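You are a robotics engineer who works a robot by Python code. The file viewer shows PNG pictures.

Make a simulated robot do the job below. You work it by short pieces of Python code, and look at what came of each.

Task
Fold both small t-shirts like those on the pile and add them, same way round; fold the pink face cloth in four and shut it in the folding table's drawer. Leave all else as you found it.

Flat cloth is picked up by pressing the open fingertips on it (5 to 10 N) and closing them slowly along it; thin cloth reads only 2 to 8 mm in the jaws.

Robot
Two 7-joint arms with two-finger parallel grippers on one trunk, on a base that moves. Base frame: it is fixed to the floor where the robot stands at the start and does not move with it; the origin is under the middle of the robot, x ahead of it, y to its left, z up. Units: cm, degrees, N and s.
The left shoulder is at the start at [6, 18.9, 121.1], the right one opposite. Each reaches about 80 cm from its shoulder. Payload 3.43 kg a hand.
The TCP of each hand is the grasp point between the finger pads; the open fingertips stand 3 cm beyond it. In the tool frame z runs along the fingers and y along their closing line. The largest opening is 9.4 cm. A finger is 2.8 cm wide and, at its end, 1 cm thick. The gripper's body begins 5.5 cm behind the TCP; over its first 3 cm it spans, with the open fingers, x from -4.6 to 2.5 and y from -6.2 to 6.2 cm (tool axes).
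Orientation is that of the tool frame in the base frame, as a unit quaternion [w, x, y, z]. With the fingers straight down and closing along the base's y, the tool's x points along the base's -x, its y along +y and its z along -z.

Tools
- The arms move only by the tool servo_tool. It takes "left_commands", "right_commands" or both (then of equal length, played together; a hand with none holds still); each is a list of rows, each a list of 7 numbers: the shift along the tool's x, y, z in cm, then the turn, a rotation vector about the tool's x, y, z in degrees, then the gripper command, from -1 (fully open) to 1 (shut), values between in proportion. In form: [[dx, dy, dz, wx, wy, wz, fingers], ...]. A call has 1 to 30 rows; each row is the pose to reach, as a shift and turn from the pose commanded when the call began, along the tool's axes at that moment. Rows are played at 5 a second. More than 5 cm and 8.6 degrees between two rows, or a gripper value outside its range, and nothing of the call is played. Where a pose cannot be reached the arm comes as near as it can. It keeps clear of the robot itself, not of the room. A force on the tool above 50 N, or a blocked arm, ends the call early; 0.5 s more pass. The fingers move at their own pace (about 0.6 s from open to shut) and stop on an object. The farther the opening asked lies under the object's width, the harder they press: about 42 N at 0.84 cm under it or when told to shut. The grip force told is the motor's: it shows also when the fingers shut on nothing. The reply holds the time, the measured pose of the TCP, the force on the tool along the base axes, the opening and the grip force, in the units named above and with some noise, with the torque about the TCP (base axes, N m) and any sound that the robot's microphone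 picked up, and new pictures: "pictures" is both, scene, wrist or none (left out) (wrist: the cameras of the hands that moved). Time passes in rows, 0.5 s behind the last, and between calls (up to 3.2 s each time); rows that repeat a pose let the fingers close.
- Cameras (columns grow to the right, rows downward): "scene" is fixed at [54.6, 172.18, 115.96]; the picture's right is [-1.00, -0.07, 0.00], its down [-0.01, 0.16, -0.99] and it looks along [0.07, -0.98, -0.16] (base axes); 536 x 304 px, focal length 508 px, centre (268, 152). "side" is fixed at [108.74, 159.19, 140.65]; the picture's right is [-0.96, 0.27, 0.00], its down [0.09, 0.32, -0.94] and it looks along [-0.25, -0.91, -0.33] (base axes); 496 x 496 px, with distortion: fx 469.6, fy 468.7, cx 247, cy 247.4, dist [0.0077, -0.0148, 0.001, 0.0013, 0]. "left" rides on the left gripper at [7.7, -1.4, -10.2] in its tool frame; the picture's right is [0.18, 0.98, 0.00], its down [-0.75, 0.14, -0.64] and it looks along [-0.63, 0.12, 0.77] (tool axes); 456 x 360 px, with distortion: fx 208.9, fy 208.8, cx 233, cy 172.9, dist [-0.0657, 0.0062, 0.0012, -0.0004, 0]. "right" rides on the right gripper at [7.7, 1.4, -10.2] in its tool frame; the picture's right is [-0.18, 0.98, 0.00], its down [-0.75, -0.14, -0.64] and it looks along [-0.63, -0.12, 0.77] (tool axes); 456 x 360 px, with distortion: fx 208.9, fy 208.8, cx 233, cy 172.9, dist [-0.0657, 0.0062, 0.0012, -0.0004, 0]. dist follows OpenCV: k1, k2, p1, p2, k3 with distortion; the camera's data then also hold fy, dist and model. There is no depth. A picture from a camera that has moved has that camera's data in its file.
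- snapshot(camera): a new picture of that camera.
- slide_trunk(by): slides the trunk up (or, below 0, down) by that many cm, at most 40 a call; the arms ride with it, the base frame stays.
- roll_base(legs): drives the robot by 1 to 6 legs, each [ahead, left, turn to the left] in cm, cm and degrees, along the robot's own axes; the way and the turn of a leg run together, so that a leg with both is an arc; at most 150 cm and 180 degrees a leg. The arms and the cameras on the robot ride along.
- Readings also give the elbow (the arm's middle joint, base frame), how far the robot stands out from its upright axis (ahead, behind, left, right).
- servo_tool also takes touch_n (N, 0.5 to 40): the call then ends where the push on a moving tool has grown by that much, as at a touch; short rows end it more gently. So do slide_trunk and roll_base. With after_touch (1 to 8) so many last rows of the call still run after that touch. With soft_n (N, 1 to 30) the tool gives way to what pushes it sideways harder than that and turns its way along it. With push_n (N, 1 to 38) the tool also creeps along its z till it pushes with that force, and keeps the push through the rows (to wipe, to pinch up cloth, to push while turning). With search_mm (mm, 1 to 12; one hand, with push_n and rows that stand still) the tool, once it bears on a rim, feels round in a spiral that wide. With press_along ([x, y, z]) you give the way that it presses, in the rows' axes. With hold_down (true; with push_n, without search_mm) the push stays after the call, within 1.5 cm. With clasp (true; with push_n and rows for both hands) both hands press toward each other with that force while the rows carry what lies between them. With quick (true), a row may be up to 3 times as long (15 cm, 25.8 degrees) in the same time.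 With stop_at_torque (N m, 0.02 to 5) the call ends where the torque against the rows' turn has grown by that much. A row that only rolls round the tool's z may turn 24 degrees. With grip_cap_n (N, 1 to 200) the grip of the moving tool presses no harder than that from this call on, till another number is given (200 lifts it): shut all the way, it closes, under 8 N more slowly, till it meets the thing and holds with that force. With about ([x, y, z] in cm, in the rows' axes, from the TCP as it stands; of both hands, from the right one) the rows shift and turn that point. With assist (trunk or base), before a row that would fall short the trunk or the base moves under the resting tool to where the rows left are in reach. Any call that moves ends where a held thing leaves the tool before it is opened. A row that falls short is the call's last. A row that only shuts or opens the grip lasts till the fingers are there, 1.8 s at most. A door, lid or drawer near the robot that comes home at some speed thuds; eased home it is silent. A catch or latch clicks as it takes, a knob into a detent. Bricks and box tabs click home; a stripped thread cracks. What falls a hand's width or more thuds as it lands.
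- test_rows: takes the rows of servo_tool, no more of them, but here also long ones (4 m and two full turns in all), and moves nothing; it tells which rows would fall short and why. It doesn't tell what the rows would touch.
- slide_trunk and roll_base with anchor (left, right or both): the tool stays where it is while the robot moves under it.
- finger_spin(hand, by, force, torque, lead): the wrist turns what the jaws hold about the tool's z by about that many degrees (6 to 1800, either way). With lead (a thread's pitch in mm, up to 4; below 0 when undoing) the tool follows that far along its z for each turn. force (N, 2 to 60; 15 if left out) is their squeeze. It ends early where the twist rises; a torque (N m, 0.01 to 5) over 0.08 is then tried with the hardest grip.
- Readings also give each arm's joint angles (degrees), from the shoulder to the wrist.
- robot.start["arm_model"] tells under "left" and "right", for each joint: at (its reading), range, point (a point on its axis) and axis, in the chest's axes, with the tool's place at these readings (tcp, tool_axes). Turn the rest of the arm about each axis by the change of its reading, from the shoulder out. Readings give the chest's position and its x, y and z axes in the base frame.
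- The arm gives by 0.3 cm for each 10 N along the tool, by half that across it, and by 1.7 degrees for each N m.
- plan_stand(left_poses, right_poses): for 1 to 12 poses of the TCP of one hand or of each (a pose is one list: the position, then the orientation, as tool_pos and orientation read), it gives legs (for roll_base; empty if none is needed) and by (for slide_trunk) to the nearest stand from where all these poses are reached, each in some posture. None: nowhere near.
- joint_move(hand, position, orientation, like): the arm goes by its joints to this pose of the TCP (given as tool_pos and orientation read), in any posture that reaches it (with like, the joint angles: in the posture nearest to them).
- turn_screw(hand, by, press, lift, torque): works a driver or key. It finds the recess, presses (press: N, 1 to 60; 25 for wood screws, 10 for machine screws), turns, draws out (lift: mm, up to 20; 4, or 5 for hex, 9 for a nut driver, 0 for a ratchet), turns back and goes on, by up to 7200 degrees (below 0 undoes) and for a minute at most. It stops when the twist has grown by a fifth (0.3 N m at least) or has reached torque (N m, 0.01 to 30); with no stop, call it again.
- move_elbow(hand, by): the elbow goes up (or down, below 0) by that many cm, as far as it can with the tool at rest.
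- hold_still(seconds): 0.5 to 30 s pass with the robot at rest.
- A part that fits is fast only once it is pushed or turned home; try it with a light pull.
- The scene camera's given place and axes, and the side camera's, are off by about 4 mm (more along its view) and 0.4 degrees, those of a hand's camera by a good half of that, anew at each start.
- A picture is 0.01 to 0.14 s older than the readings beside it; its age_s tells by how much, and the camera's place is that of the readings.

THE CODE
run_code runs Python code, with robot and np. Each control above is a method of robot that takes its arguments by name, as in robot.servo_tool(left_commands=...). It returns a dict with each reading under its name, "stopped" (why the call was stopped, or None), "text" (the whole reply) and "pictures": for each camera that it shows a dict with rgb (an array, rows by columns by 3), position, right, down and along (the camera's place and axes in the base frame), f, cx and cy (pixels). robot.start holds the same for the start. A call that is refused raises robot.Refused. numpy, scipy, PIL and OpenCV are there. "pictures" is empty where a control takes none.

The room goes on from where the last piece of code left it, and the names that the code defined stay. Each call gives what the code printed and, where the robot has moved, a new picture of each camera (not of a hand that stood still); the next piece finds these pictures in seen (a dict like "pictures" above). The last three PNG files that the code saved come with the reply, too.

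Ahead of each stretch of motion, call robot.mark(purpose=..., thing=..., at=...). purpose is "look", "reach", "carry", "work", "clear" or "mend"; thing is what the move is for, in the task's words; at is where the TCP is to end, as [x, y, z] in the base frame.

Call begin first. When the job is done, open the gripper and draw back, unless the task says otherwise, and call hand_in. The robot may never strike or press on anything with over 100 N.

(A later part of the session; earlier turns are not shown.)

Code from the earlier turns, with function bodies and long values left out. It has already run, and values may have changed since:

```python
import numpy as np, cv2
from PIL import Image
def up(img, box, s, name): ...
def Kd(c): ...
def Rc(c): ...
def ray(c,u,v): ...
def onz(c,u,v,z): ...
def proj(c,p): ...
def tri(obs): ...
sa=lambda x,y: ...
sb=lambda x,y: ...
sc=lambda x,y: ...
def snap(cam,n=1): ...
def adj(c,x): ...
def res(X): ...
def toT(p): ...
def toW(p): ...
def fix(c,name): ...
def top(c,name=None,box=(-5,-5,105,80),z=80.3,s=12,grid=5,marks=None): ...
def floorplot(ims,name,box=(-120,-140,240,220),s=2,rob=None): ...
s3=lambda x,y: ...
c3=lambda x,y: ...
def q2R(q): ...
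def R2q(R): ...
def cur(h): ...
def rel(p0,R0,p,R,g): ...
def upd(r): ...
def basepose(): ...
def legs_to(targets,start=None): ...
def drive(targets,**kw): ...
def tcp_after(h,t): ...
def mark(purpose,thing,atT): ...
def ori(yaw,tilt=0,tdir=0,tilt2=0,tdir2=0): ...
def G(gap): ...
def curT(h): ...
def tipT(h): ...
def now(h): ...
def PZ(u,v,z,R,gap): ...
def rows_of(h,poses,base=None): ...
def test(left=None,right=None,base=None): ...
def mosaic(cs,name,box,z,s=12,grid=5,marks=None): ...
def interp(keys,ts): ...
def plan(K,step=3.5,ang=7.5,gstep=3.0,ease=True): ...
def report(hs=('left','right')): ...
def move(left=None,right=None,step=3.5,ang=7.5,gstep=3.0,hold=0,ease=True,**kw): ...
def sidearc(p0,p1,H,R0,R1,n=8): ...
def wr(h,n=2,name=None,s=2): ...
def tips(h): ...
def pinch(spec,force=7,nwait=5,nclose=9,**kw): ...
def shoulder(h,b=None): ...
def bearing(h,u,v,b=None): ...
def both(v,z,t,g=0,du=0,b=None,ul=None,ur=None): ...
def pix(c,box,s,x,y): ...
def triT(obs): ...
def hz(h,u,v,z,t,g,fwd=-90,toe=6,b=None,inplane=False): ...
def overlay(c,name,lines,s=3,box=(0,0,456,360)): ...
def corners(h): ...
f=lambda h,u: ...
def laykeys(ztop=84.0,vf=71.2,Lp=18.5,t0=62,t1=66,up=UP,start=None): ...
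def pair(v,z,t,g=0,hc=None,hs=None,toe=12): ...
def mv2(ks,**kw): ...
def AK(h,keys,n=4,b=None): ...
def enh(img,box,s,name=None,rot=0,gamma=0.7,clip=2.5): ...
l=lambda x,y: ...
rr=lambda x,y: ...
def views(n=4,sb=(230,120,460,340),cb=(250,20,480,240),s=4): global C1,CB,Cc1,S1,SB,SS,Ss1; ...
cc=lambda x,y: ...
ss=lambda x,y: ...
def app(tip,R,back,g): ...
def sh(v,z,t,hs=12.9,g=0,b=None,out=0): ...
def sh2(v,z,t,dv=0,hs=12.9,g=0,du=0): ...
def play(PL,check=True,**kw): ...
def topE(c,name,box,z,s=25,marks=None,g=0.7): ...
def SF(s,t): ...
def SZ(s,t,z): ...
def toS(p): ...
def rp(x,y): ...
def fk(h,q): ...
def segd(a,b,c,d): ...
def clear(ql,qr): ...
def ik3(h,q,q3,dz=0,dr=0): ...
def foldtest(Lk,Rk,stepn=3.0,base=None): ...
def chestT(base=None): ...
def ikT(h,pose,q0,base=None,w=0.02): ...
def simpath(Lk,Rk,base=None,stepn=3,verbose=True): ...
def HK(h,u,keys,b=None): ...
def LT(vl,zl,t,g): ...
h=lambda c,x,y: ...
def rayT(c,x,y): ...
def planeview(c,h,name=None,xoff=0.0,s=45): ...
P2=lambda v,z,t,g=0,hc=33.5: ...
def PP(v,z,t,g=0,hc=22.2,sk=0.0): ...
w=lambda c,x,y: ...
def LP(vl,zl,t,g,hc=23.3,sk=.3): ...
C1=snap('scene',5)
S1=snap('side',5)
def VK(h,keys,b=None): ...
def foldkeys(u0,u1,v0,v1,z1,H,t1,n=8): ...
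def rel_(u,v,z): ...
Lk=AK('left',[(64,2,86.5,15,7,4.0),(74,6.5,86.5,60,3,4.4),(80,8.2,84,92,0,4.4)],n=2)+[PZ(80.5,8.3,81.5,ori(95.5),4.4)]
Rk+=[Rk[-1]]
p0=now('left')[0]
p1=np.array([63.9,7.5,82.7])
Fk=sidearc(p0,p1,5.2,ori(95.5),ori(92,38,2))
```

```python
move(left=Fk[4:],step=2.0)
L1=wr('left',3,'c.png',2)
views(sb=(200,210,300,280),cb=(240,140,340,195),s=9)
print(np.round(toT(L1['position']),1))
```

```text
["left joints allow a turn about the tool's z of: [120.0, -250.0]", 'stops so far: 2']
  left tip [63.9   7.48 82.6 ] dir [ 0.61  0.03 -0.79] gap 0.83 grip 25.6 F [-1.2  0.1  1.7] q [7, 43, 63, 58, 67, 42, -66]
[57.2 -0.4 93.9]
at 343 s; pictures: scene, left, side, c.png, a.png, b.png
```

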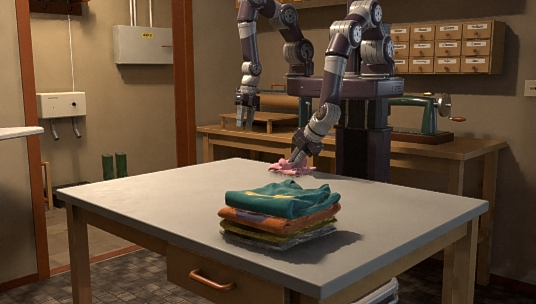

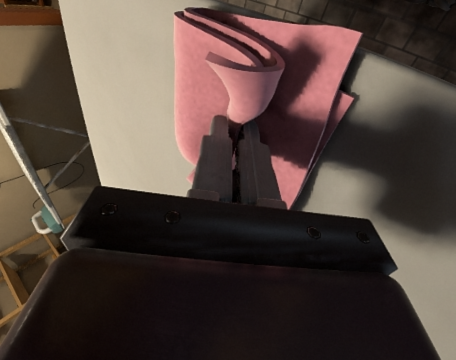

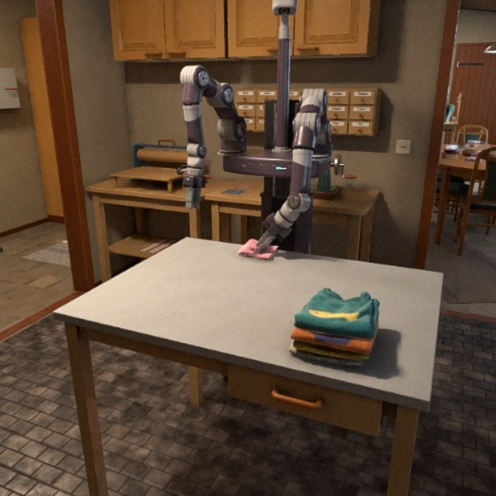

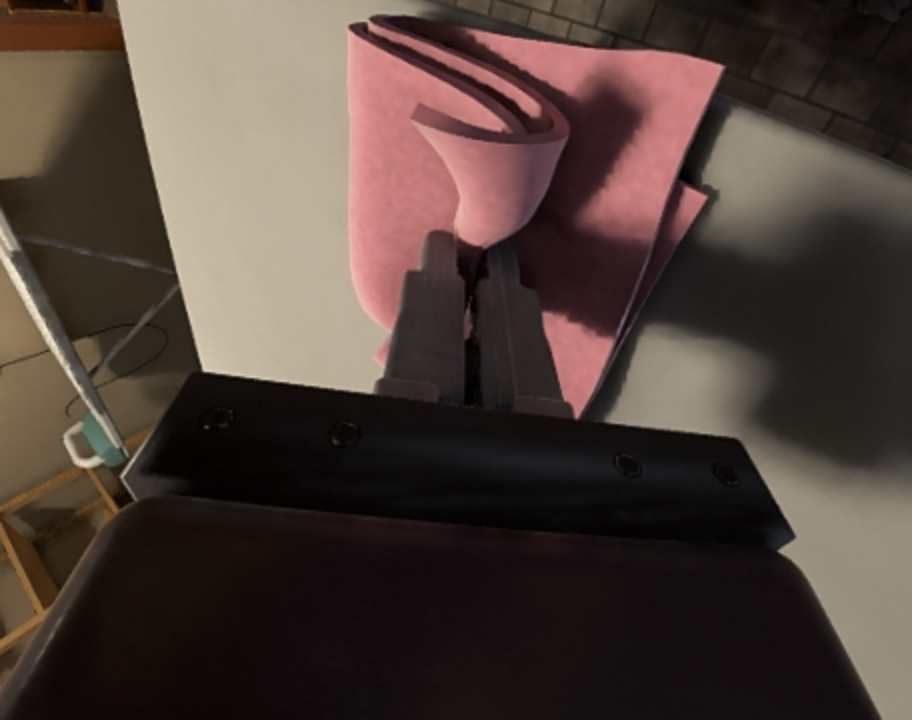

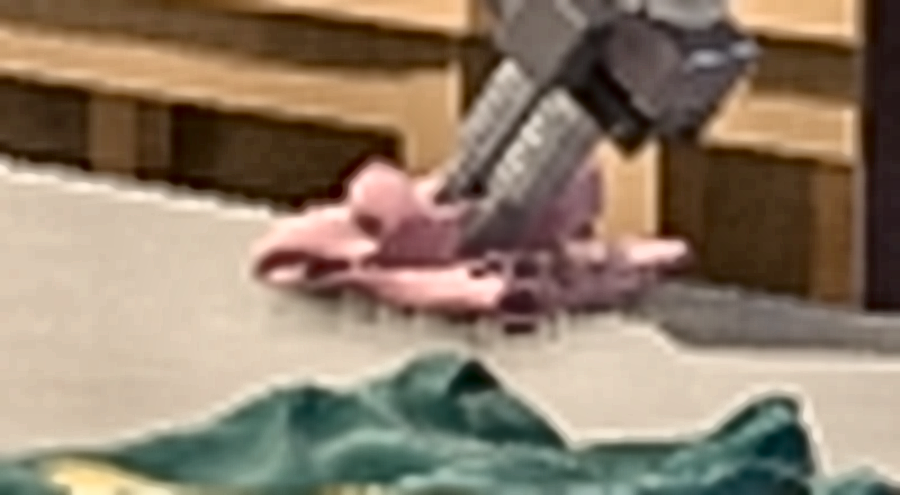

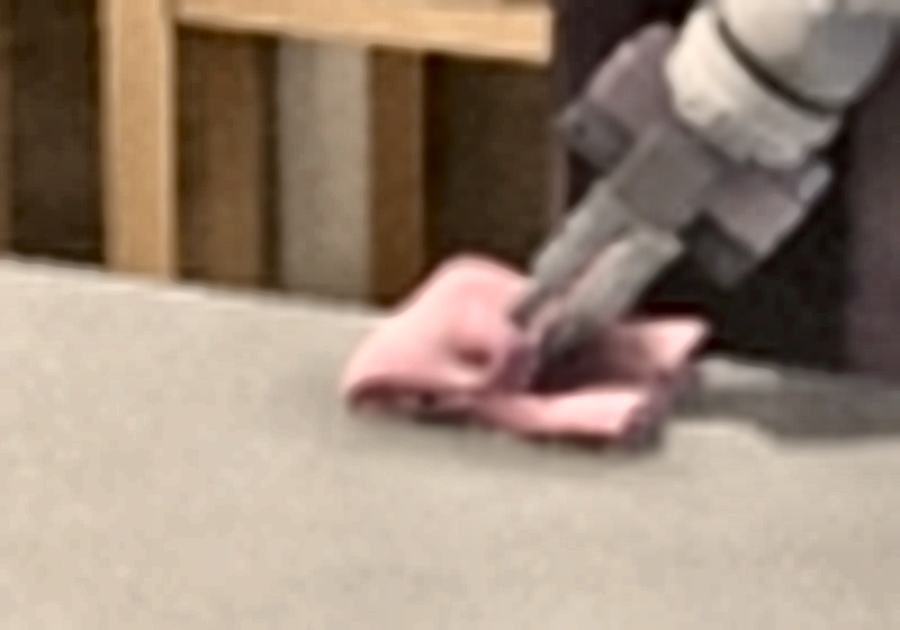

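```python
print('fold far',triT([cc(255,262),ss(342,392)]))
print('left far',triT([cc(500,300),ss(628,425)]))
for p in ((350,30),(352,270),(725,67),(712,197),(582,417)): print(p,[np.round(toT(onz(L1,p[0]/2,p[1]/2,z)),1)[:2] for z in (80.6,81.2,82)])
```

```text
fold far (array([70.3, 12.6, 81.2]), np.float64(0.1))
left far (array([57.6, 12.9, 81.6]), np.float64(0.1))
(350, 30) [array([73. ,  1.7]), array([72.3,  1.6]), array([71.4,  1.5])]
(352, 270) [array([72.1, 12.6]), array([71.4, 12. ]), array([70.5, 11.2])]
(725, 67) [array([59.4, -0.5]), array([59.3, -0.5]), array([59.2, -0.5])]
(712, 197) [array([58.1,  2.4]), array([58.1,  2.2]), array([58. ,  2.1])]
(582, 417) [array([57.9, 11.9]), array([57.9, 11.3]), array([57.9, 10.6])]
at 343 s; pictures: none, as the robot has not moved
```

```python
mark('clear','pink face cloth',[58,7,89])
Y=92
Lk=[PZ(65.2,7.5,84.1,ori(Y,32,2),4.0),PZ(66.0,7.5,83.7,ori(Y,16,2),4.4),PZ(65.0,7.5,83.0,ori(Y,9,2),4.4),PZ(61.5,7.4,82.8,ori(Y,8,2),4.4),PZ(59.0,7.3,82.9,ori(Y,8,2),4.4),PZ(59.5,8.0,86,ori(Y,7,10),5.4),PZ(63,8.5,87,ori(Y,4,30),7.5)]
move(left=Lk,step=2.4,gstep=2)
L1=wr('left',3,'c.png',2)
views(sb=(200,210,300,280),cb=(240,140,340,195),s=9)
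top(L1,'a.png',(52,-5,80,20),81.6,s=28,grid=2);None
```

```text
["left joints allow a turn about the tool's z of: [170.0, -180.0]", 'stops so far: 2']
  left tip [63.07  8.49 86.95] dir [ 0.07  0.04 -1.  ] gap 7.52 grip 0.0 F [-0.   0.2  0. ] q [-12, 41, 32, 91, 15, 13, -1]
at 346 s; pictures: scene, left, side, c.png, b.png, a.png
```

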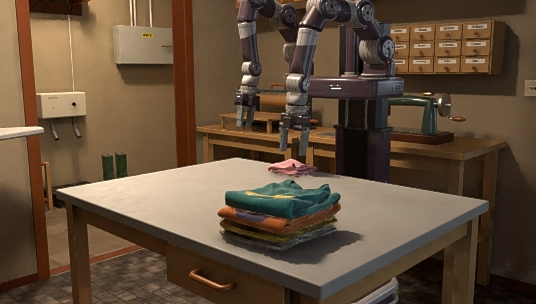

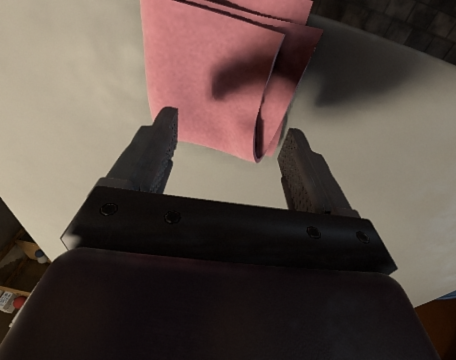

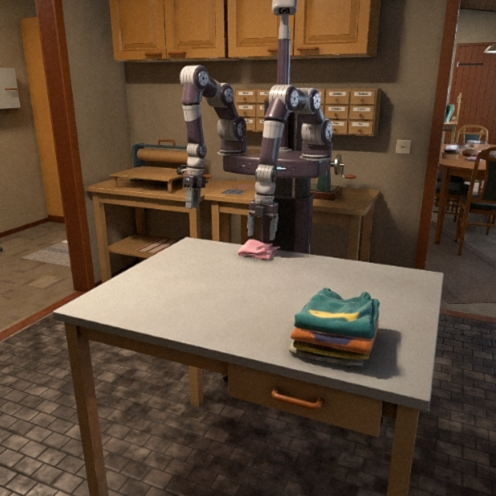

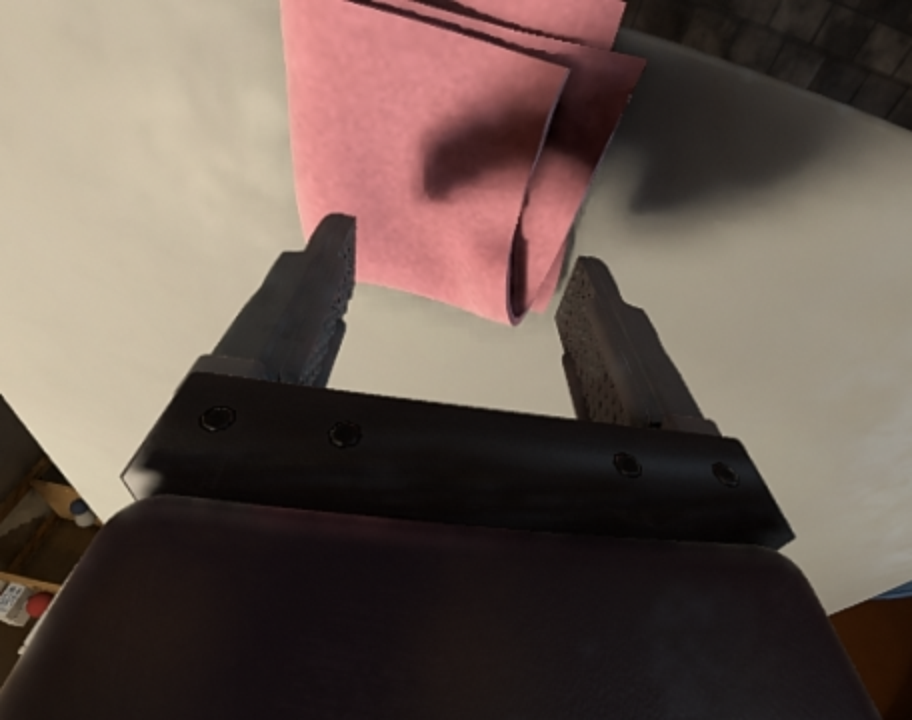

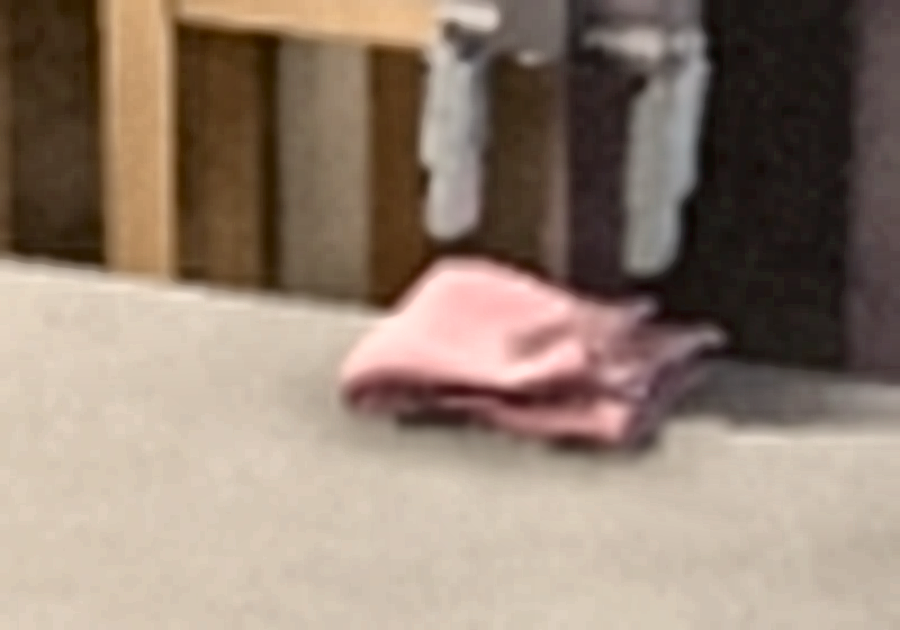

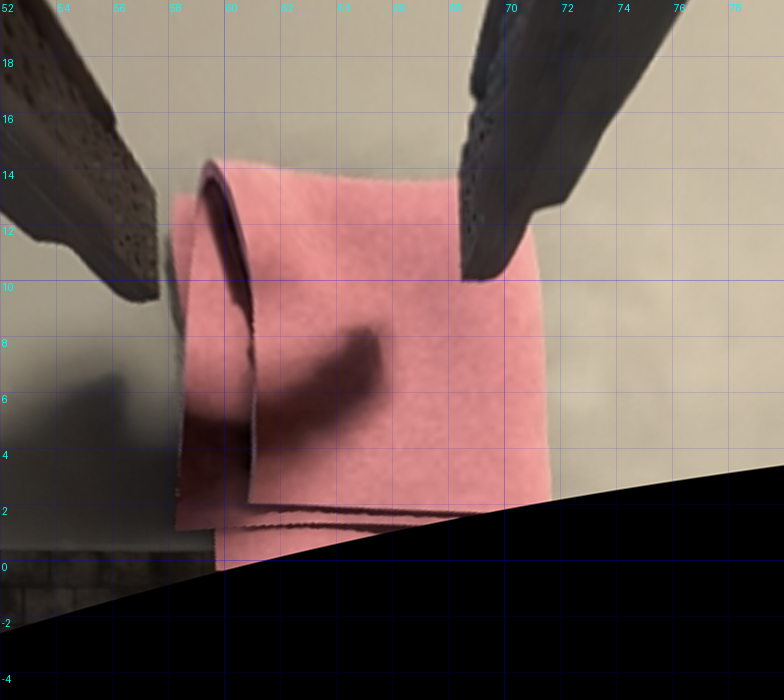

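```python
p0=np.array([65.9,7.6,81.9]);p1=p0+[0,-4.5,0]
path=[PZ(*(p0*(1-a)+p1*a),ori(90),5.6) for a in (0,0,0,0,0.05,0.2,0.4,0.6,0.8,0.95,1,1)]
print(test(left=path))
mark('work','pink face cloth, slide its edge over the table edge',p1+[0,0,3])
move(left=[PZ(65.7,7.7,84.8,ori(90),5.6),PZ(*p0,ori(90),5.6)],step=2.5)
play({'left':path},check=False,push_n=5)
pp=now('left')[0]
mark('reach','folded pink face cloth',[65.5,-5,82])
move(left=AK('left',[(pp[0],pp[1],83.5,90,0,5.6),(65.7,3.5,87,78,6,6.5)],n=2),step=2.5)
L1=wr('left',3,'c.png',2)
views(sb=(200,210,300,280),cb=(240,140,340,195),s=9)
top(L1,'a.png',(52,-9,80,16),81.3,s=28,grid=2);None
```

```text
every row is in reach
["left joints allow a turn about the tool's z of: [190.0, -150.0]", 'stops so far: 2']
  left tip [65.89  7.59 81.96] dir [-0.   -0.01 -1.  ] gap 5.5 grip 0.2 F [-0.1  0.7  0.6] q [-18, 52, 29, 85, 0, 14, 18]
["left joints allow a turn about the tool's z of: [350.0, -150.0]", 'stops so far: 2']
  left tip [65.92  3.26 81.52] dir [ 0.    0.01 -1.  ] gap 5.5 grip 0.1 F [0.2 2.2 4.3] q [-21, 48, 34, 92, -3, 5, 24]
["left joints allow a turn about the tool's z of: [340.0, -320.0]", 'stops so far: 2']
  left tip [65.62  3.36 86.83] dir [ 0.03  0.09 -0.99] gap 6.34 grip 0.0 F [ 0.   0.3 -0.2] q [-20, 37, 34, 103, -4, 0, 12]
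at 353 s; pictures: scene, left, side, c.png, b.png, a.png
```

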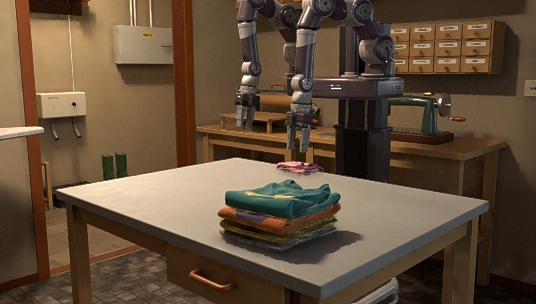

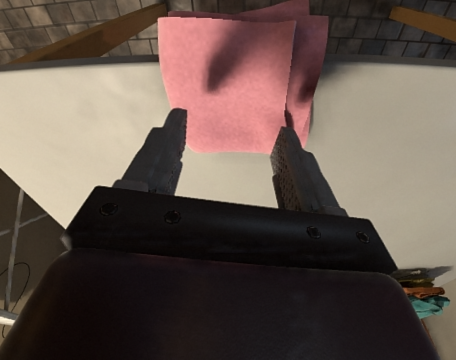

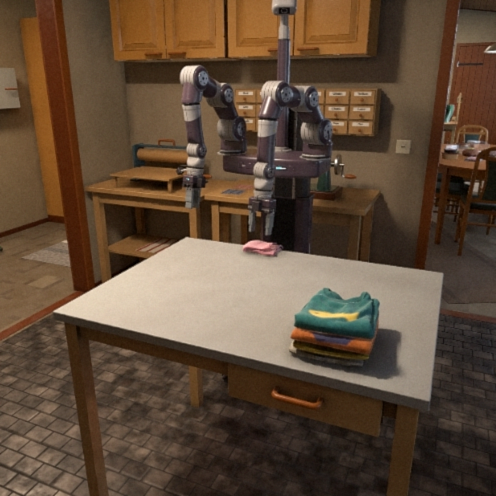

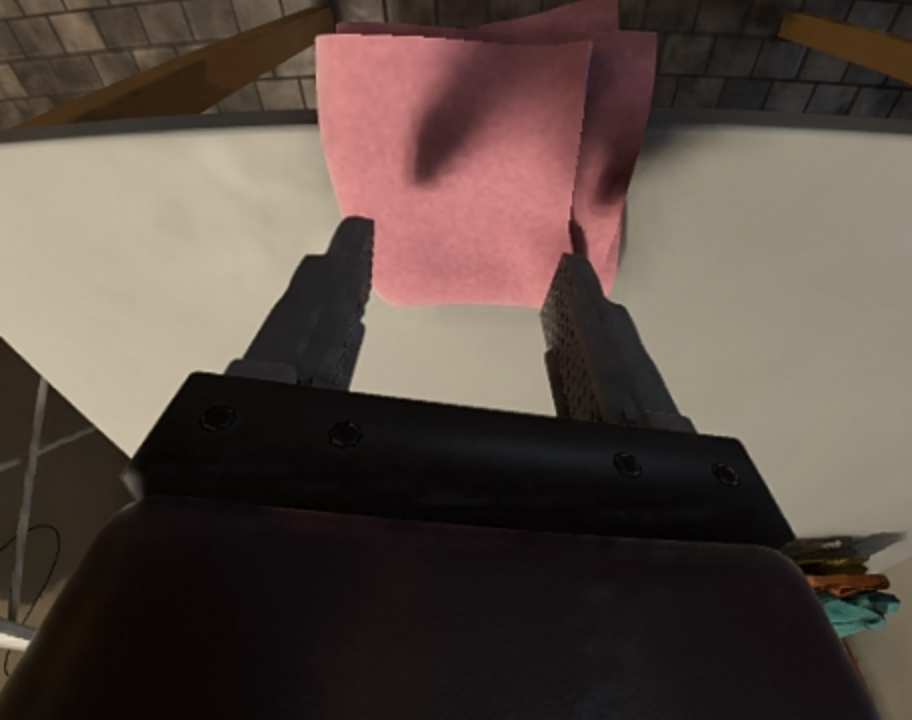

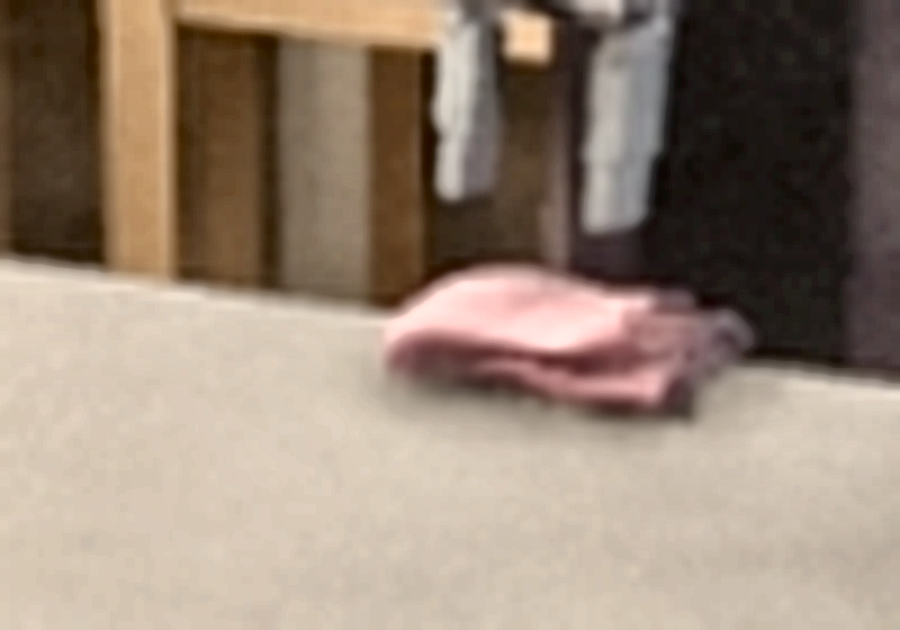

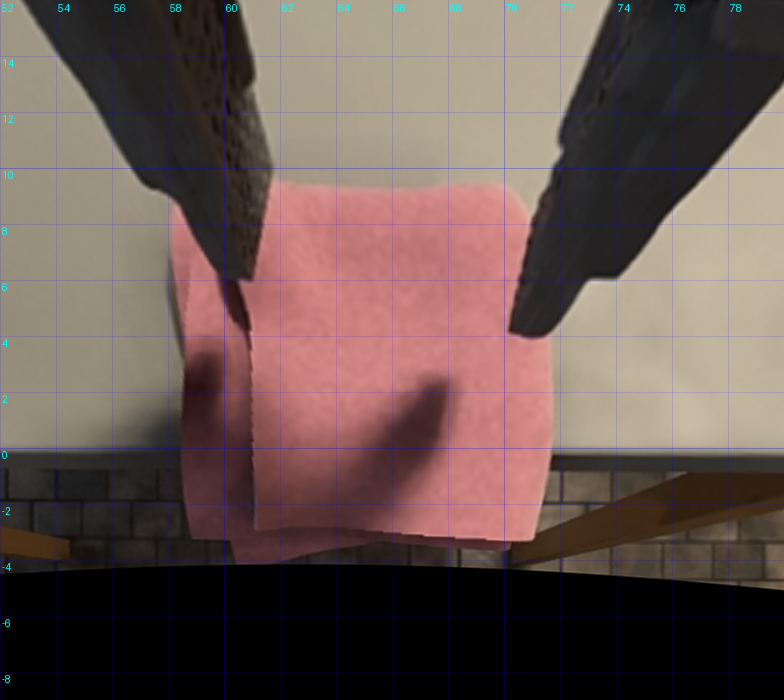

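```python
drive([(68,-52,90)])
pl=now('left')[0];print(pl)
def L1T(vl,zl,t,g,u=65.2,toe=4):
    a=np.radians(t);return hz('left',u,vl+g/2*np.cos(a),zl+g/2*np.sin(a),t,g,fwd=90,toe=toe)
Lk=AK('left',[(63,-13,86,55,18,7),(64.3,-11.5,84,20,42,8)],n=2)+[L1T(-9.5,77.8,66,8.5),L1T(-6.3,77,82,8.5)]
simpath(Lk,[now('right')]*len(Lk),stepn=4)
move(left=Lk,step=3.5)
L1=wr('left',3,'c.png',2)
Image.fromarray(planeview(L1,'left',xoff=0)).save('a.png')
```

```text
base [ 68.  -51.8  89.8] None
[ 61.27697832 -13.59589359  86.89559523]
[-20.  38.  32. 105.   3.  -3.   2.] 0.0 [ 13.  31.  24. 132.   1. -17. -99.] 0.0 32.8
[-21.  38.  34. 106.   3.  -9.  -3.] 0.0 [ 13.  31.  24. 132.   1. -17. -99.] 0.0 32.4
[-22.  38.  36. 107.   1. -15.  -8.] 0.0 [ 13.  31.  24. 132.   1. -17. -99.] 0.0 32.1
[-22.  38.  38. 107.  -1. -21. -12.] 0.0 [ 13.  31.  24. 132.   1. -17. -99.] 0.0 31.8
[-23.  38.  40. 107.   1. -28. -19.] 0.0 [ 13.  31.  24. 132.   1. -17. -99.] 0.0 31.8
[-23.  39.  42. 107.   0. -35. -25.] 0.0 [ 13.  31.  24. 132.   1. -17. -99.] 0.0 31.8
[-23.  40.  45. 106.  -0. -42. -30.] 0.0 [ 13.  31.  24. 132.   1. -17. -99.] 0.0 31.8
[-23.  42.  47. 105.   0. -49. -37.] 0.0 [ 13.  31.  24. 132.   1. -17. -99.] 0.0 31.8
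[-23.  44.  49. 103.  -0. -56. -43.] 0.0 [ 13.  31.  24. 132.   1. -17. -99.] 0.0 31.8
[-24.  46.  51. 101.   2. -61. -49.] 0.0 [ 13.  31.  24. 132.   1. -17. -99.] 0.0 31.8
[-28.  49.  52.  98.  10. -65. -55.] 0.0 [ 13.  31.  24. 132.   1. -17. -99.] 0.0 30.1
[-32.  53.  52.  95.  17. -69. -60.] 0.0 [ 13.  31.  24. 132.   1. -17. -99.] 0.0 28.5
[-35.  57.  52.  91.  23. -72. -66.] 0.0 [ 13.  31.  24. 132.   1. -17. -99.] 0.0 27.2
[-38.  61.  51.  87.  28. -76. -71.] 0.0 [ 13.  31.  24. 132.   1. -17. -99.] 0.0 26.2
[-40.  66.  50.  83.  32. -80. -77.] 0.0 [ 13.  31.  24. 132.   1. -17. -99.] 0.0 25.5
[-40.  72.  49.  77.  34. -86. -79.] 0.0 [ 13.  31.  24. 132.   1. -17. -99.] 0.0 25.7
[-40.  79.  48.  70.  35. -92. -80.] 0.0 [ 13.  31.  24. 132.   1. -17. -99.] 0.0 26.3
[-40.  83.  46.  66.  36. -94. -81.] 0.0 [ 13.  31.  24. 132.   1. -17. -99.] 0.0 26.7
["left joints allow a turn about the tool's z of: [90.0, -10.0]", 'stops so far: 2']
  left tip [65.23 -5.63 81.16] dir [ 0.07  0.99 -0.14] gap 8.32 grip 0.0 F [-0.7  1.   1.8] q [-40, 72, 72, 42, 36, -87, -86]
at 359 s; pictures: scene, right, left, side, c.png, a.png
```

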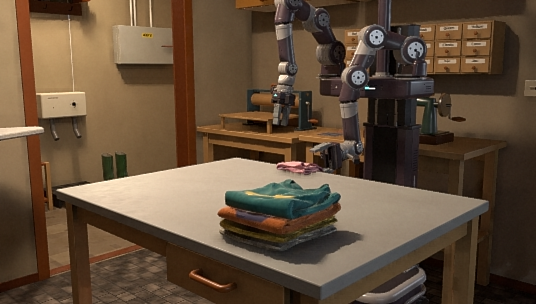

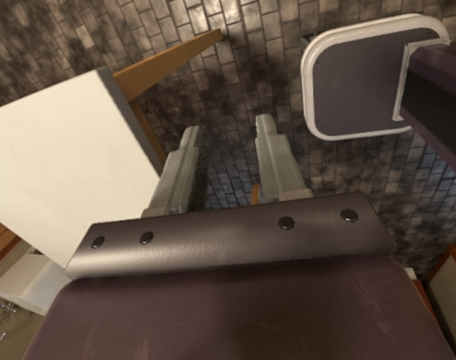

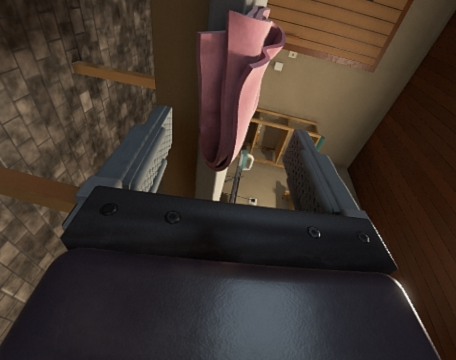

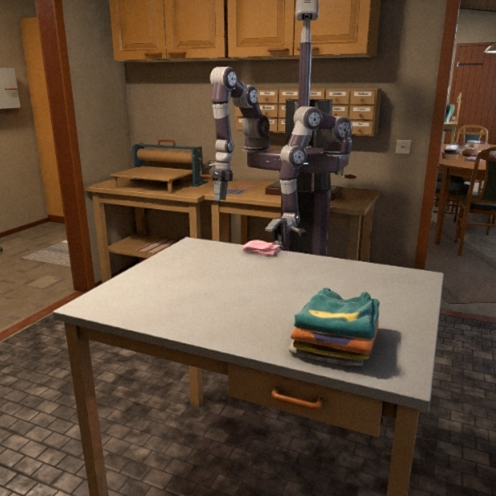

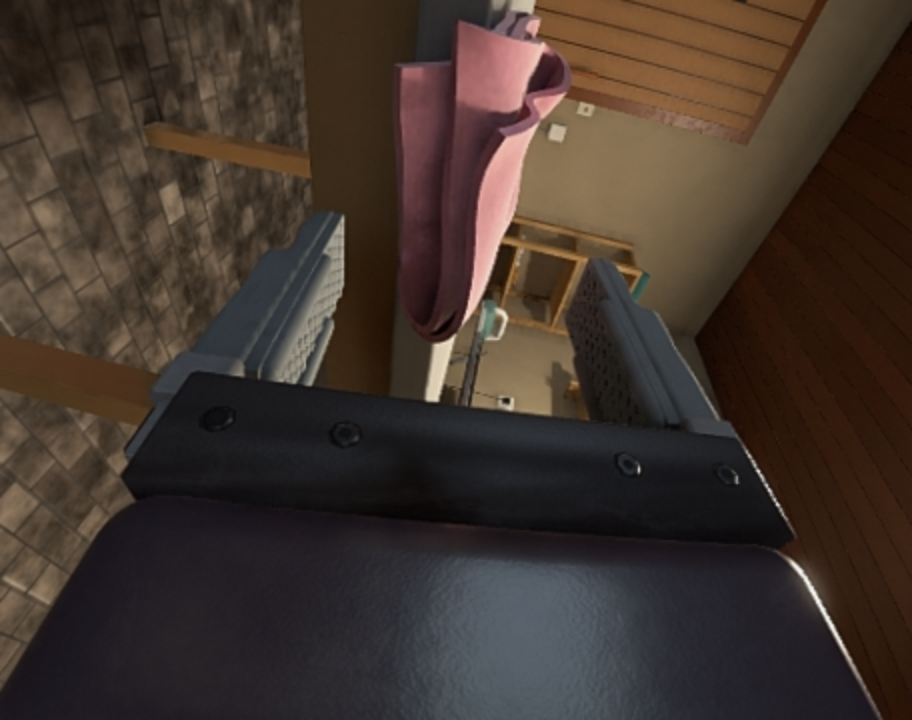

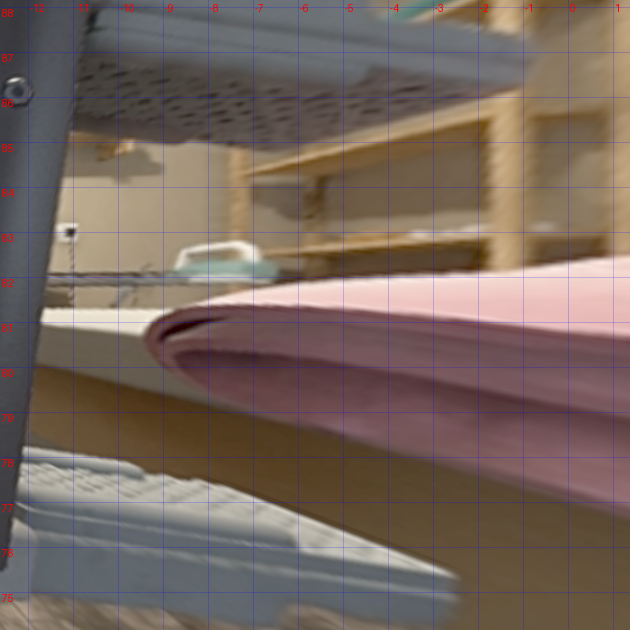

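```python
Lk=[L1T(-3.6,76.5,84,8.5),L1T(-1.0,77.0,84,8.2),L1T(-0.85,79.6,82,5.8),L1T(-0.7,81.25,80,3.8),L1T(0.4,81.3,78,3.0)]
move(left=Lk,step=2.2,gstep=1.5,touch_n=8)
L1=wr('left',3,'a.png',2)
move(left=[L1T(0.5,81.3,78,1.4),hz('left',65.2,0.6,81.8,78,0,fwd=90,toe=4)],gstep=0.9,hold=3)
L1=wr('left',3,'c.png',2)
```

```text
["left joints allow a turn about the tool's z of: [80.0, -260.0]", 'stops so far: 2']
  left tip [65.25  0.78 82.85] dir [ 0.07  0.98 -0.2 ] gap 3.01 grip 0.1 F [-0.6  0.7  1.6] q [-31, 67, 68, 45, 27, -78, -90]
["left joints allow a turn about the tool's z of: [80.0, -240.0]", 'stops so far: 2']
  left tip [65.23  0.55 81.76] dir [ 0.07  0.98 -0.21] gap 1.02 grip 38.1 F [-0.7  0.9  1.8] q [-31, 70, 66, 44, 28, -77, -91]
at 364 s; pictures: scene, left, side, a.png, c.png
```

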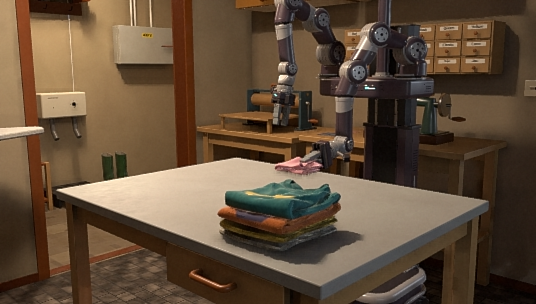

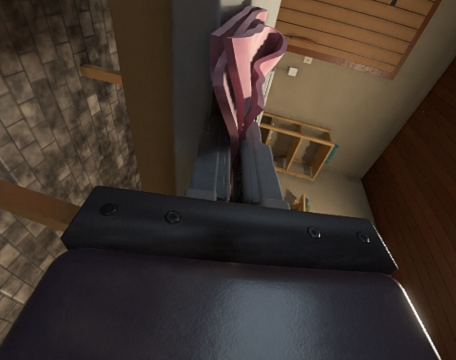

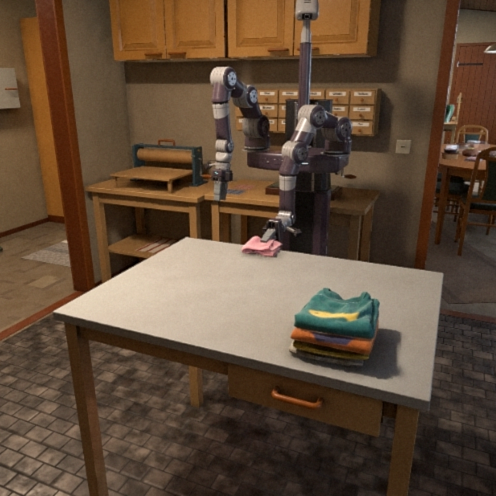

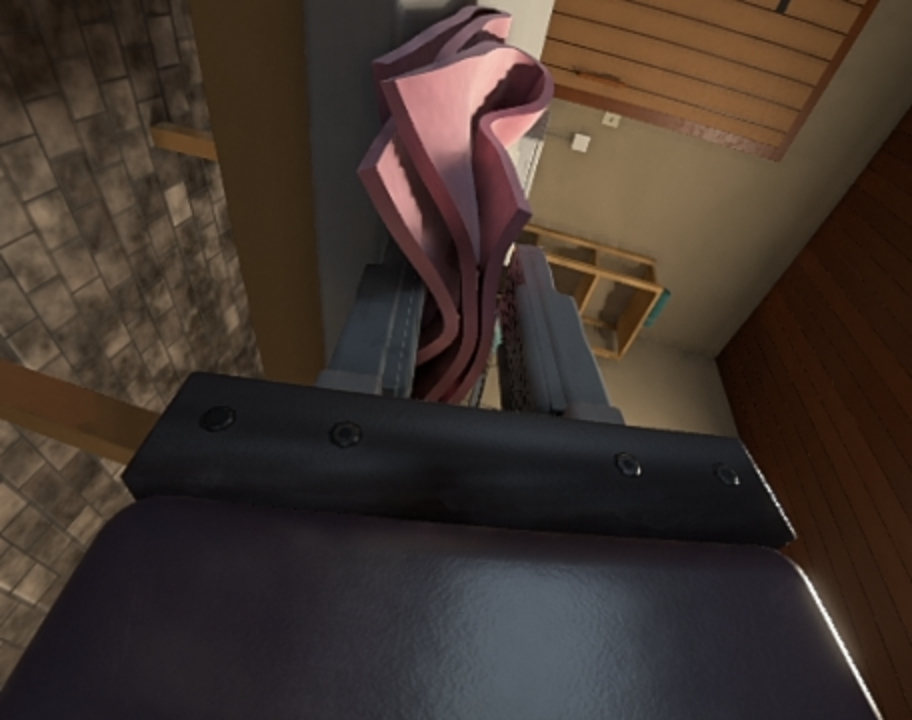

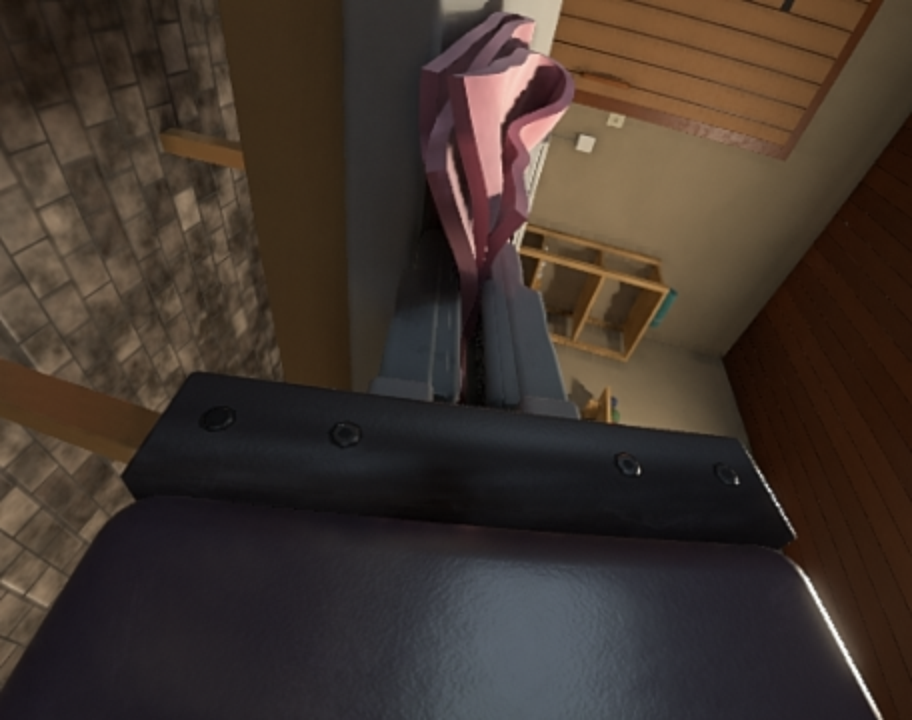

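```python
mark('carry','folded pink face cloth',[65,0,106])
Lk=[hz('left',65.2,1.2,85,76,0,fwd=90,toe=4),hz('left',64,2,94,72,0,fwd=90,toe=5),hz('left',60,0.5,104,68,0,fwd=90,toe=8)]
pr_=now('right')[0];print(pr_)
Rk=AK('right',[(pr_[0]-0.5,pr_[1]+2,93.5,176,17,4),(pr_[0]-3,pr_[1]+9,97,180,38,4.5),(pr_[0]-6,pr_[1]+17,101,182,62,5)],n=1)
simpath(Lk,Rk,stepn=5)
```

```text
[ 93.69921909 -19.38726205  91.95361508]
[-30.  65.  68.  47.  27. -76. -90.] 0.0 [ 12.  32.  20. 136.   0. -20. -98.] 0.0 29.2
[-29.  55.  70.  53.  26. -74. -90.] 0.0 [ 10.  30.  21. 138.   0. -27. -97.] 0.0 28.5
[-28.  47.  72.  60.  24. -73. -91.] 0.0 [  8.  29.  22. 138.   0. -34. -96.] 0.0 28.1
[-27.  39.  73.  66.  23. -70. -91.] 0.0 [  6.  28.  23. 137.   0. -41. -96.] 0.0 27.9
[-25.  31.  73.  72.  21. -68. -92.] 0.0 [  4.  28.  25. 136.   1. -49. -96.] 0.0 27.7
[-23.  23.  73.  79.  18. -66. -92.] 0.0 [  3.  29.  26. 135.   1. -56. -94.] 0.0 27.9
[-20.  15.  72.  86.  15. -63. -92.] 0.0 [  2.  31.  28. 132.   1. -63. -94.] 0.0 28.1
[-18.   8.  71.  93.  11. -60. -92.] 0.0 [  0.  33.  29. 129.   1. -70. -93.] 0.0 28.2
[-16.   5.  70.  96.  10. -58. -92.] 0.0 [ -0.  34.  30. 128.   1. -73. -93.] 0.0 28.3
at 364 s; pictures: none, as the robot has not moved
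```

```python
move(left=Lk,right=Rk,step=3.5)
R1=wr('right',4,'c.png',2);L1=wr('left',4,'a.png',2)
views(sb=(200,120,330,260),cb=(240,60,380,195),s=6)
wr('left',4,'a.png',2);None
```

```text
["left joints allow a turn about the tool's z of: [80.0, -260.0]", "right joints allow a turn about the tool's z of: [260.0, -70.0]", 'stops so far: 2']
  left tip [ 59.84   0.52 103.92] dir [ 0.13  0.92 -0.38] gap 1.02 grip 38.0 F [-0.6  1.1  1.1] q [-17, 4, 70, 95, 9, -57, -92]
  right tip [ 87.77  -2.39 101.05] dir [ 0.02  0.89 -0.47] gap 4.96 grip 0.0 F [-0.8  0.1 -0.1] q [0, 32, 31, 127, 1, -74, -93]
at 369 s; pictures: scene, right, left, side, c.png, b.png, a.png
```

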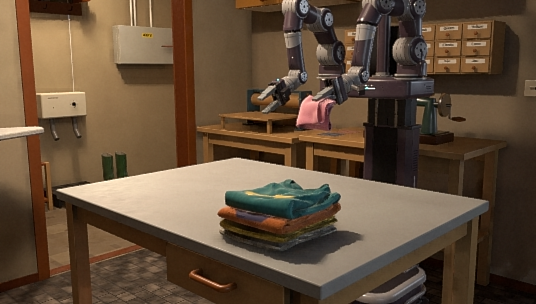

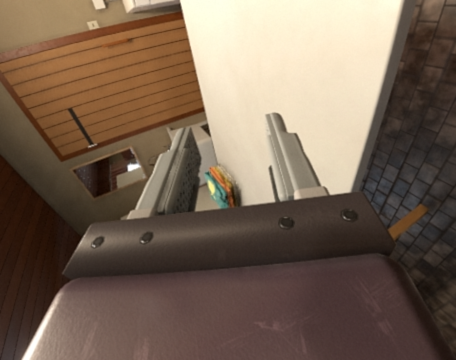

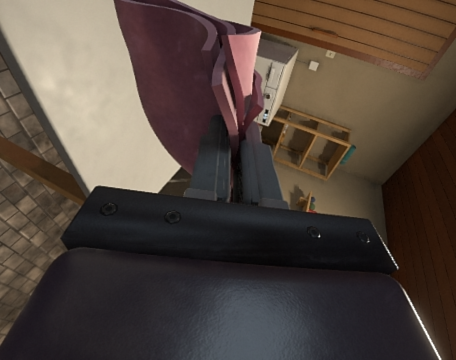

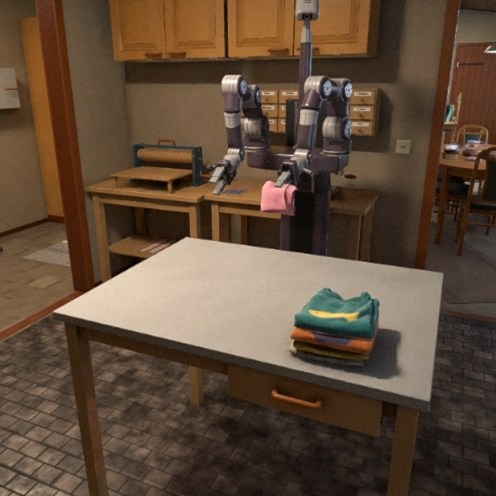

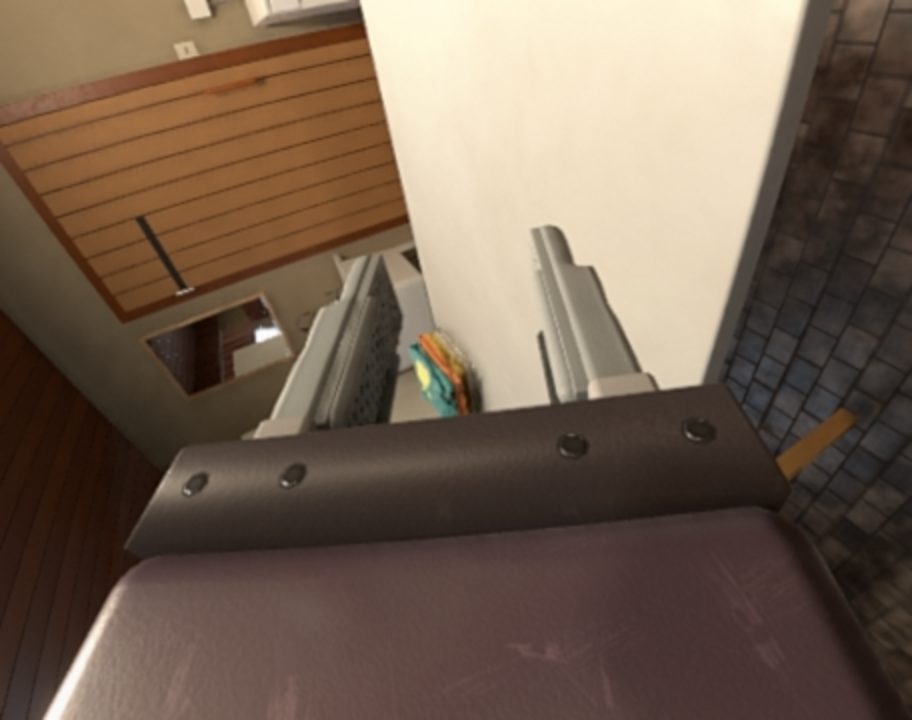

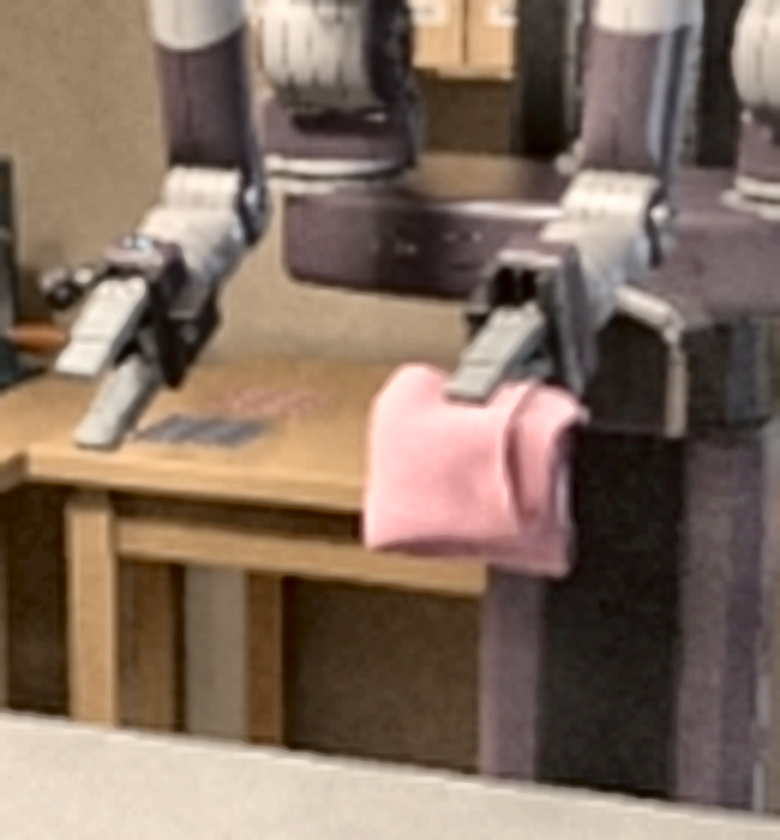

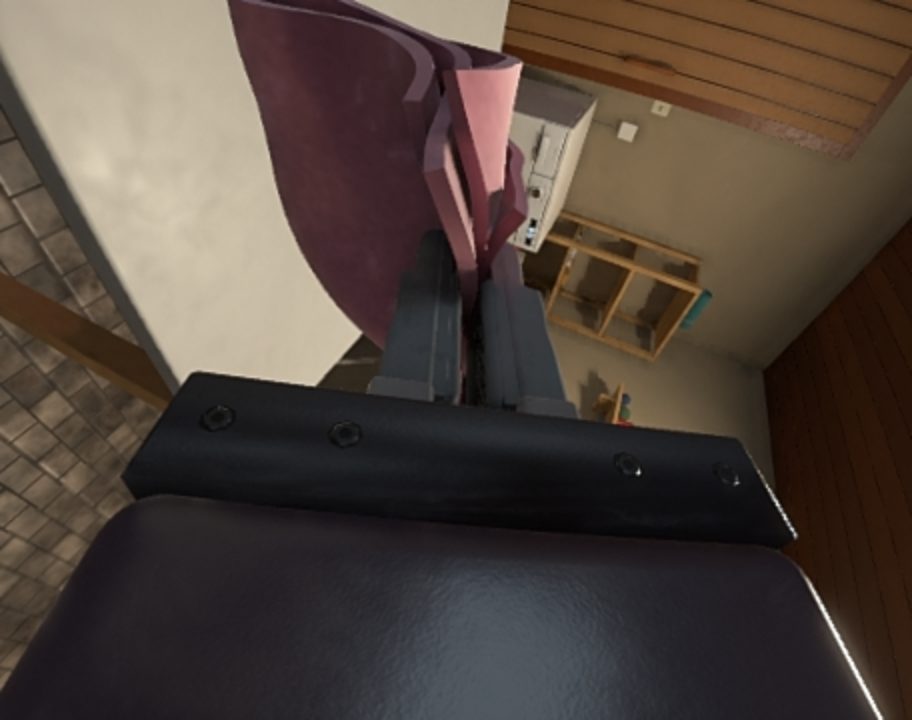

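```python
h=lambda c,x,y:(c,x/2-.25,y/2-.25)
print('door handle',triT([h(L1,648,65),h(R1,235,87)]))
print('switch',triT([h(L1,662,108),h(R1,186,49)]))
print('dryer top back',triT([h(L1,597,99),h(R1,254,26)]))
p,_=triT([h(L1,662,108),h(R1,186,49)])
def onv(c,x,y,v):
    o,d=rayT(c,x,y);return (o+d*(v-o[1])/d[1]).round(1)
print('door top -u',onv(R1,124,321,p[1]),'sink back +u',onv(R1,335,256,p[1]))
enh(C1['rgb'],(150,230,310,304),7,'a.png',gamma=0.55,clip=3);enh(S1['rgb'],(215,350,425,460),5,'b.png',gamma=0.55,clip=3)
enh(R1['rgb'],(150,100,240,200),9,'c.png',gamma=0.8,clip=2)
```

```text
door handle (array([ 88. , 238.4, 102. ]), np.float64(0.4))
switch (array([107.6, 254. , 116.5]), np.float64(0.5))
dryer top back (array([110.6, 246.3,  83. ]), np.float64(0.1))
door top -u [ -9.6 254.  210.2] sink back +u [-16.2 254.   82.7]
at 369 s; pictures: a.png, b.png, c.png
```

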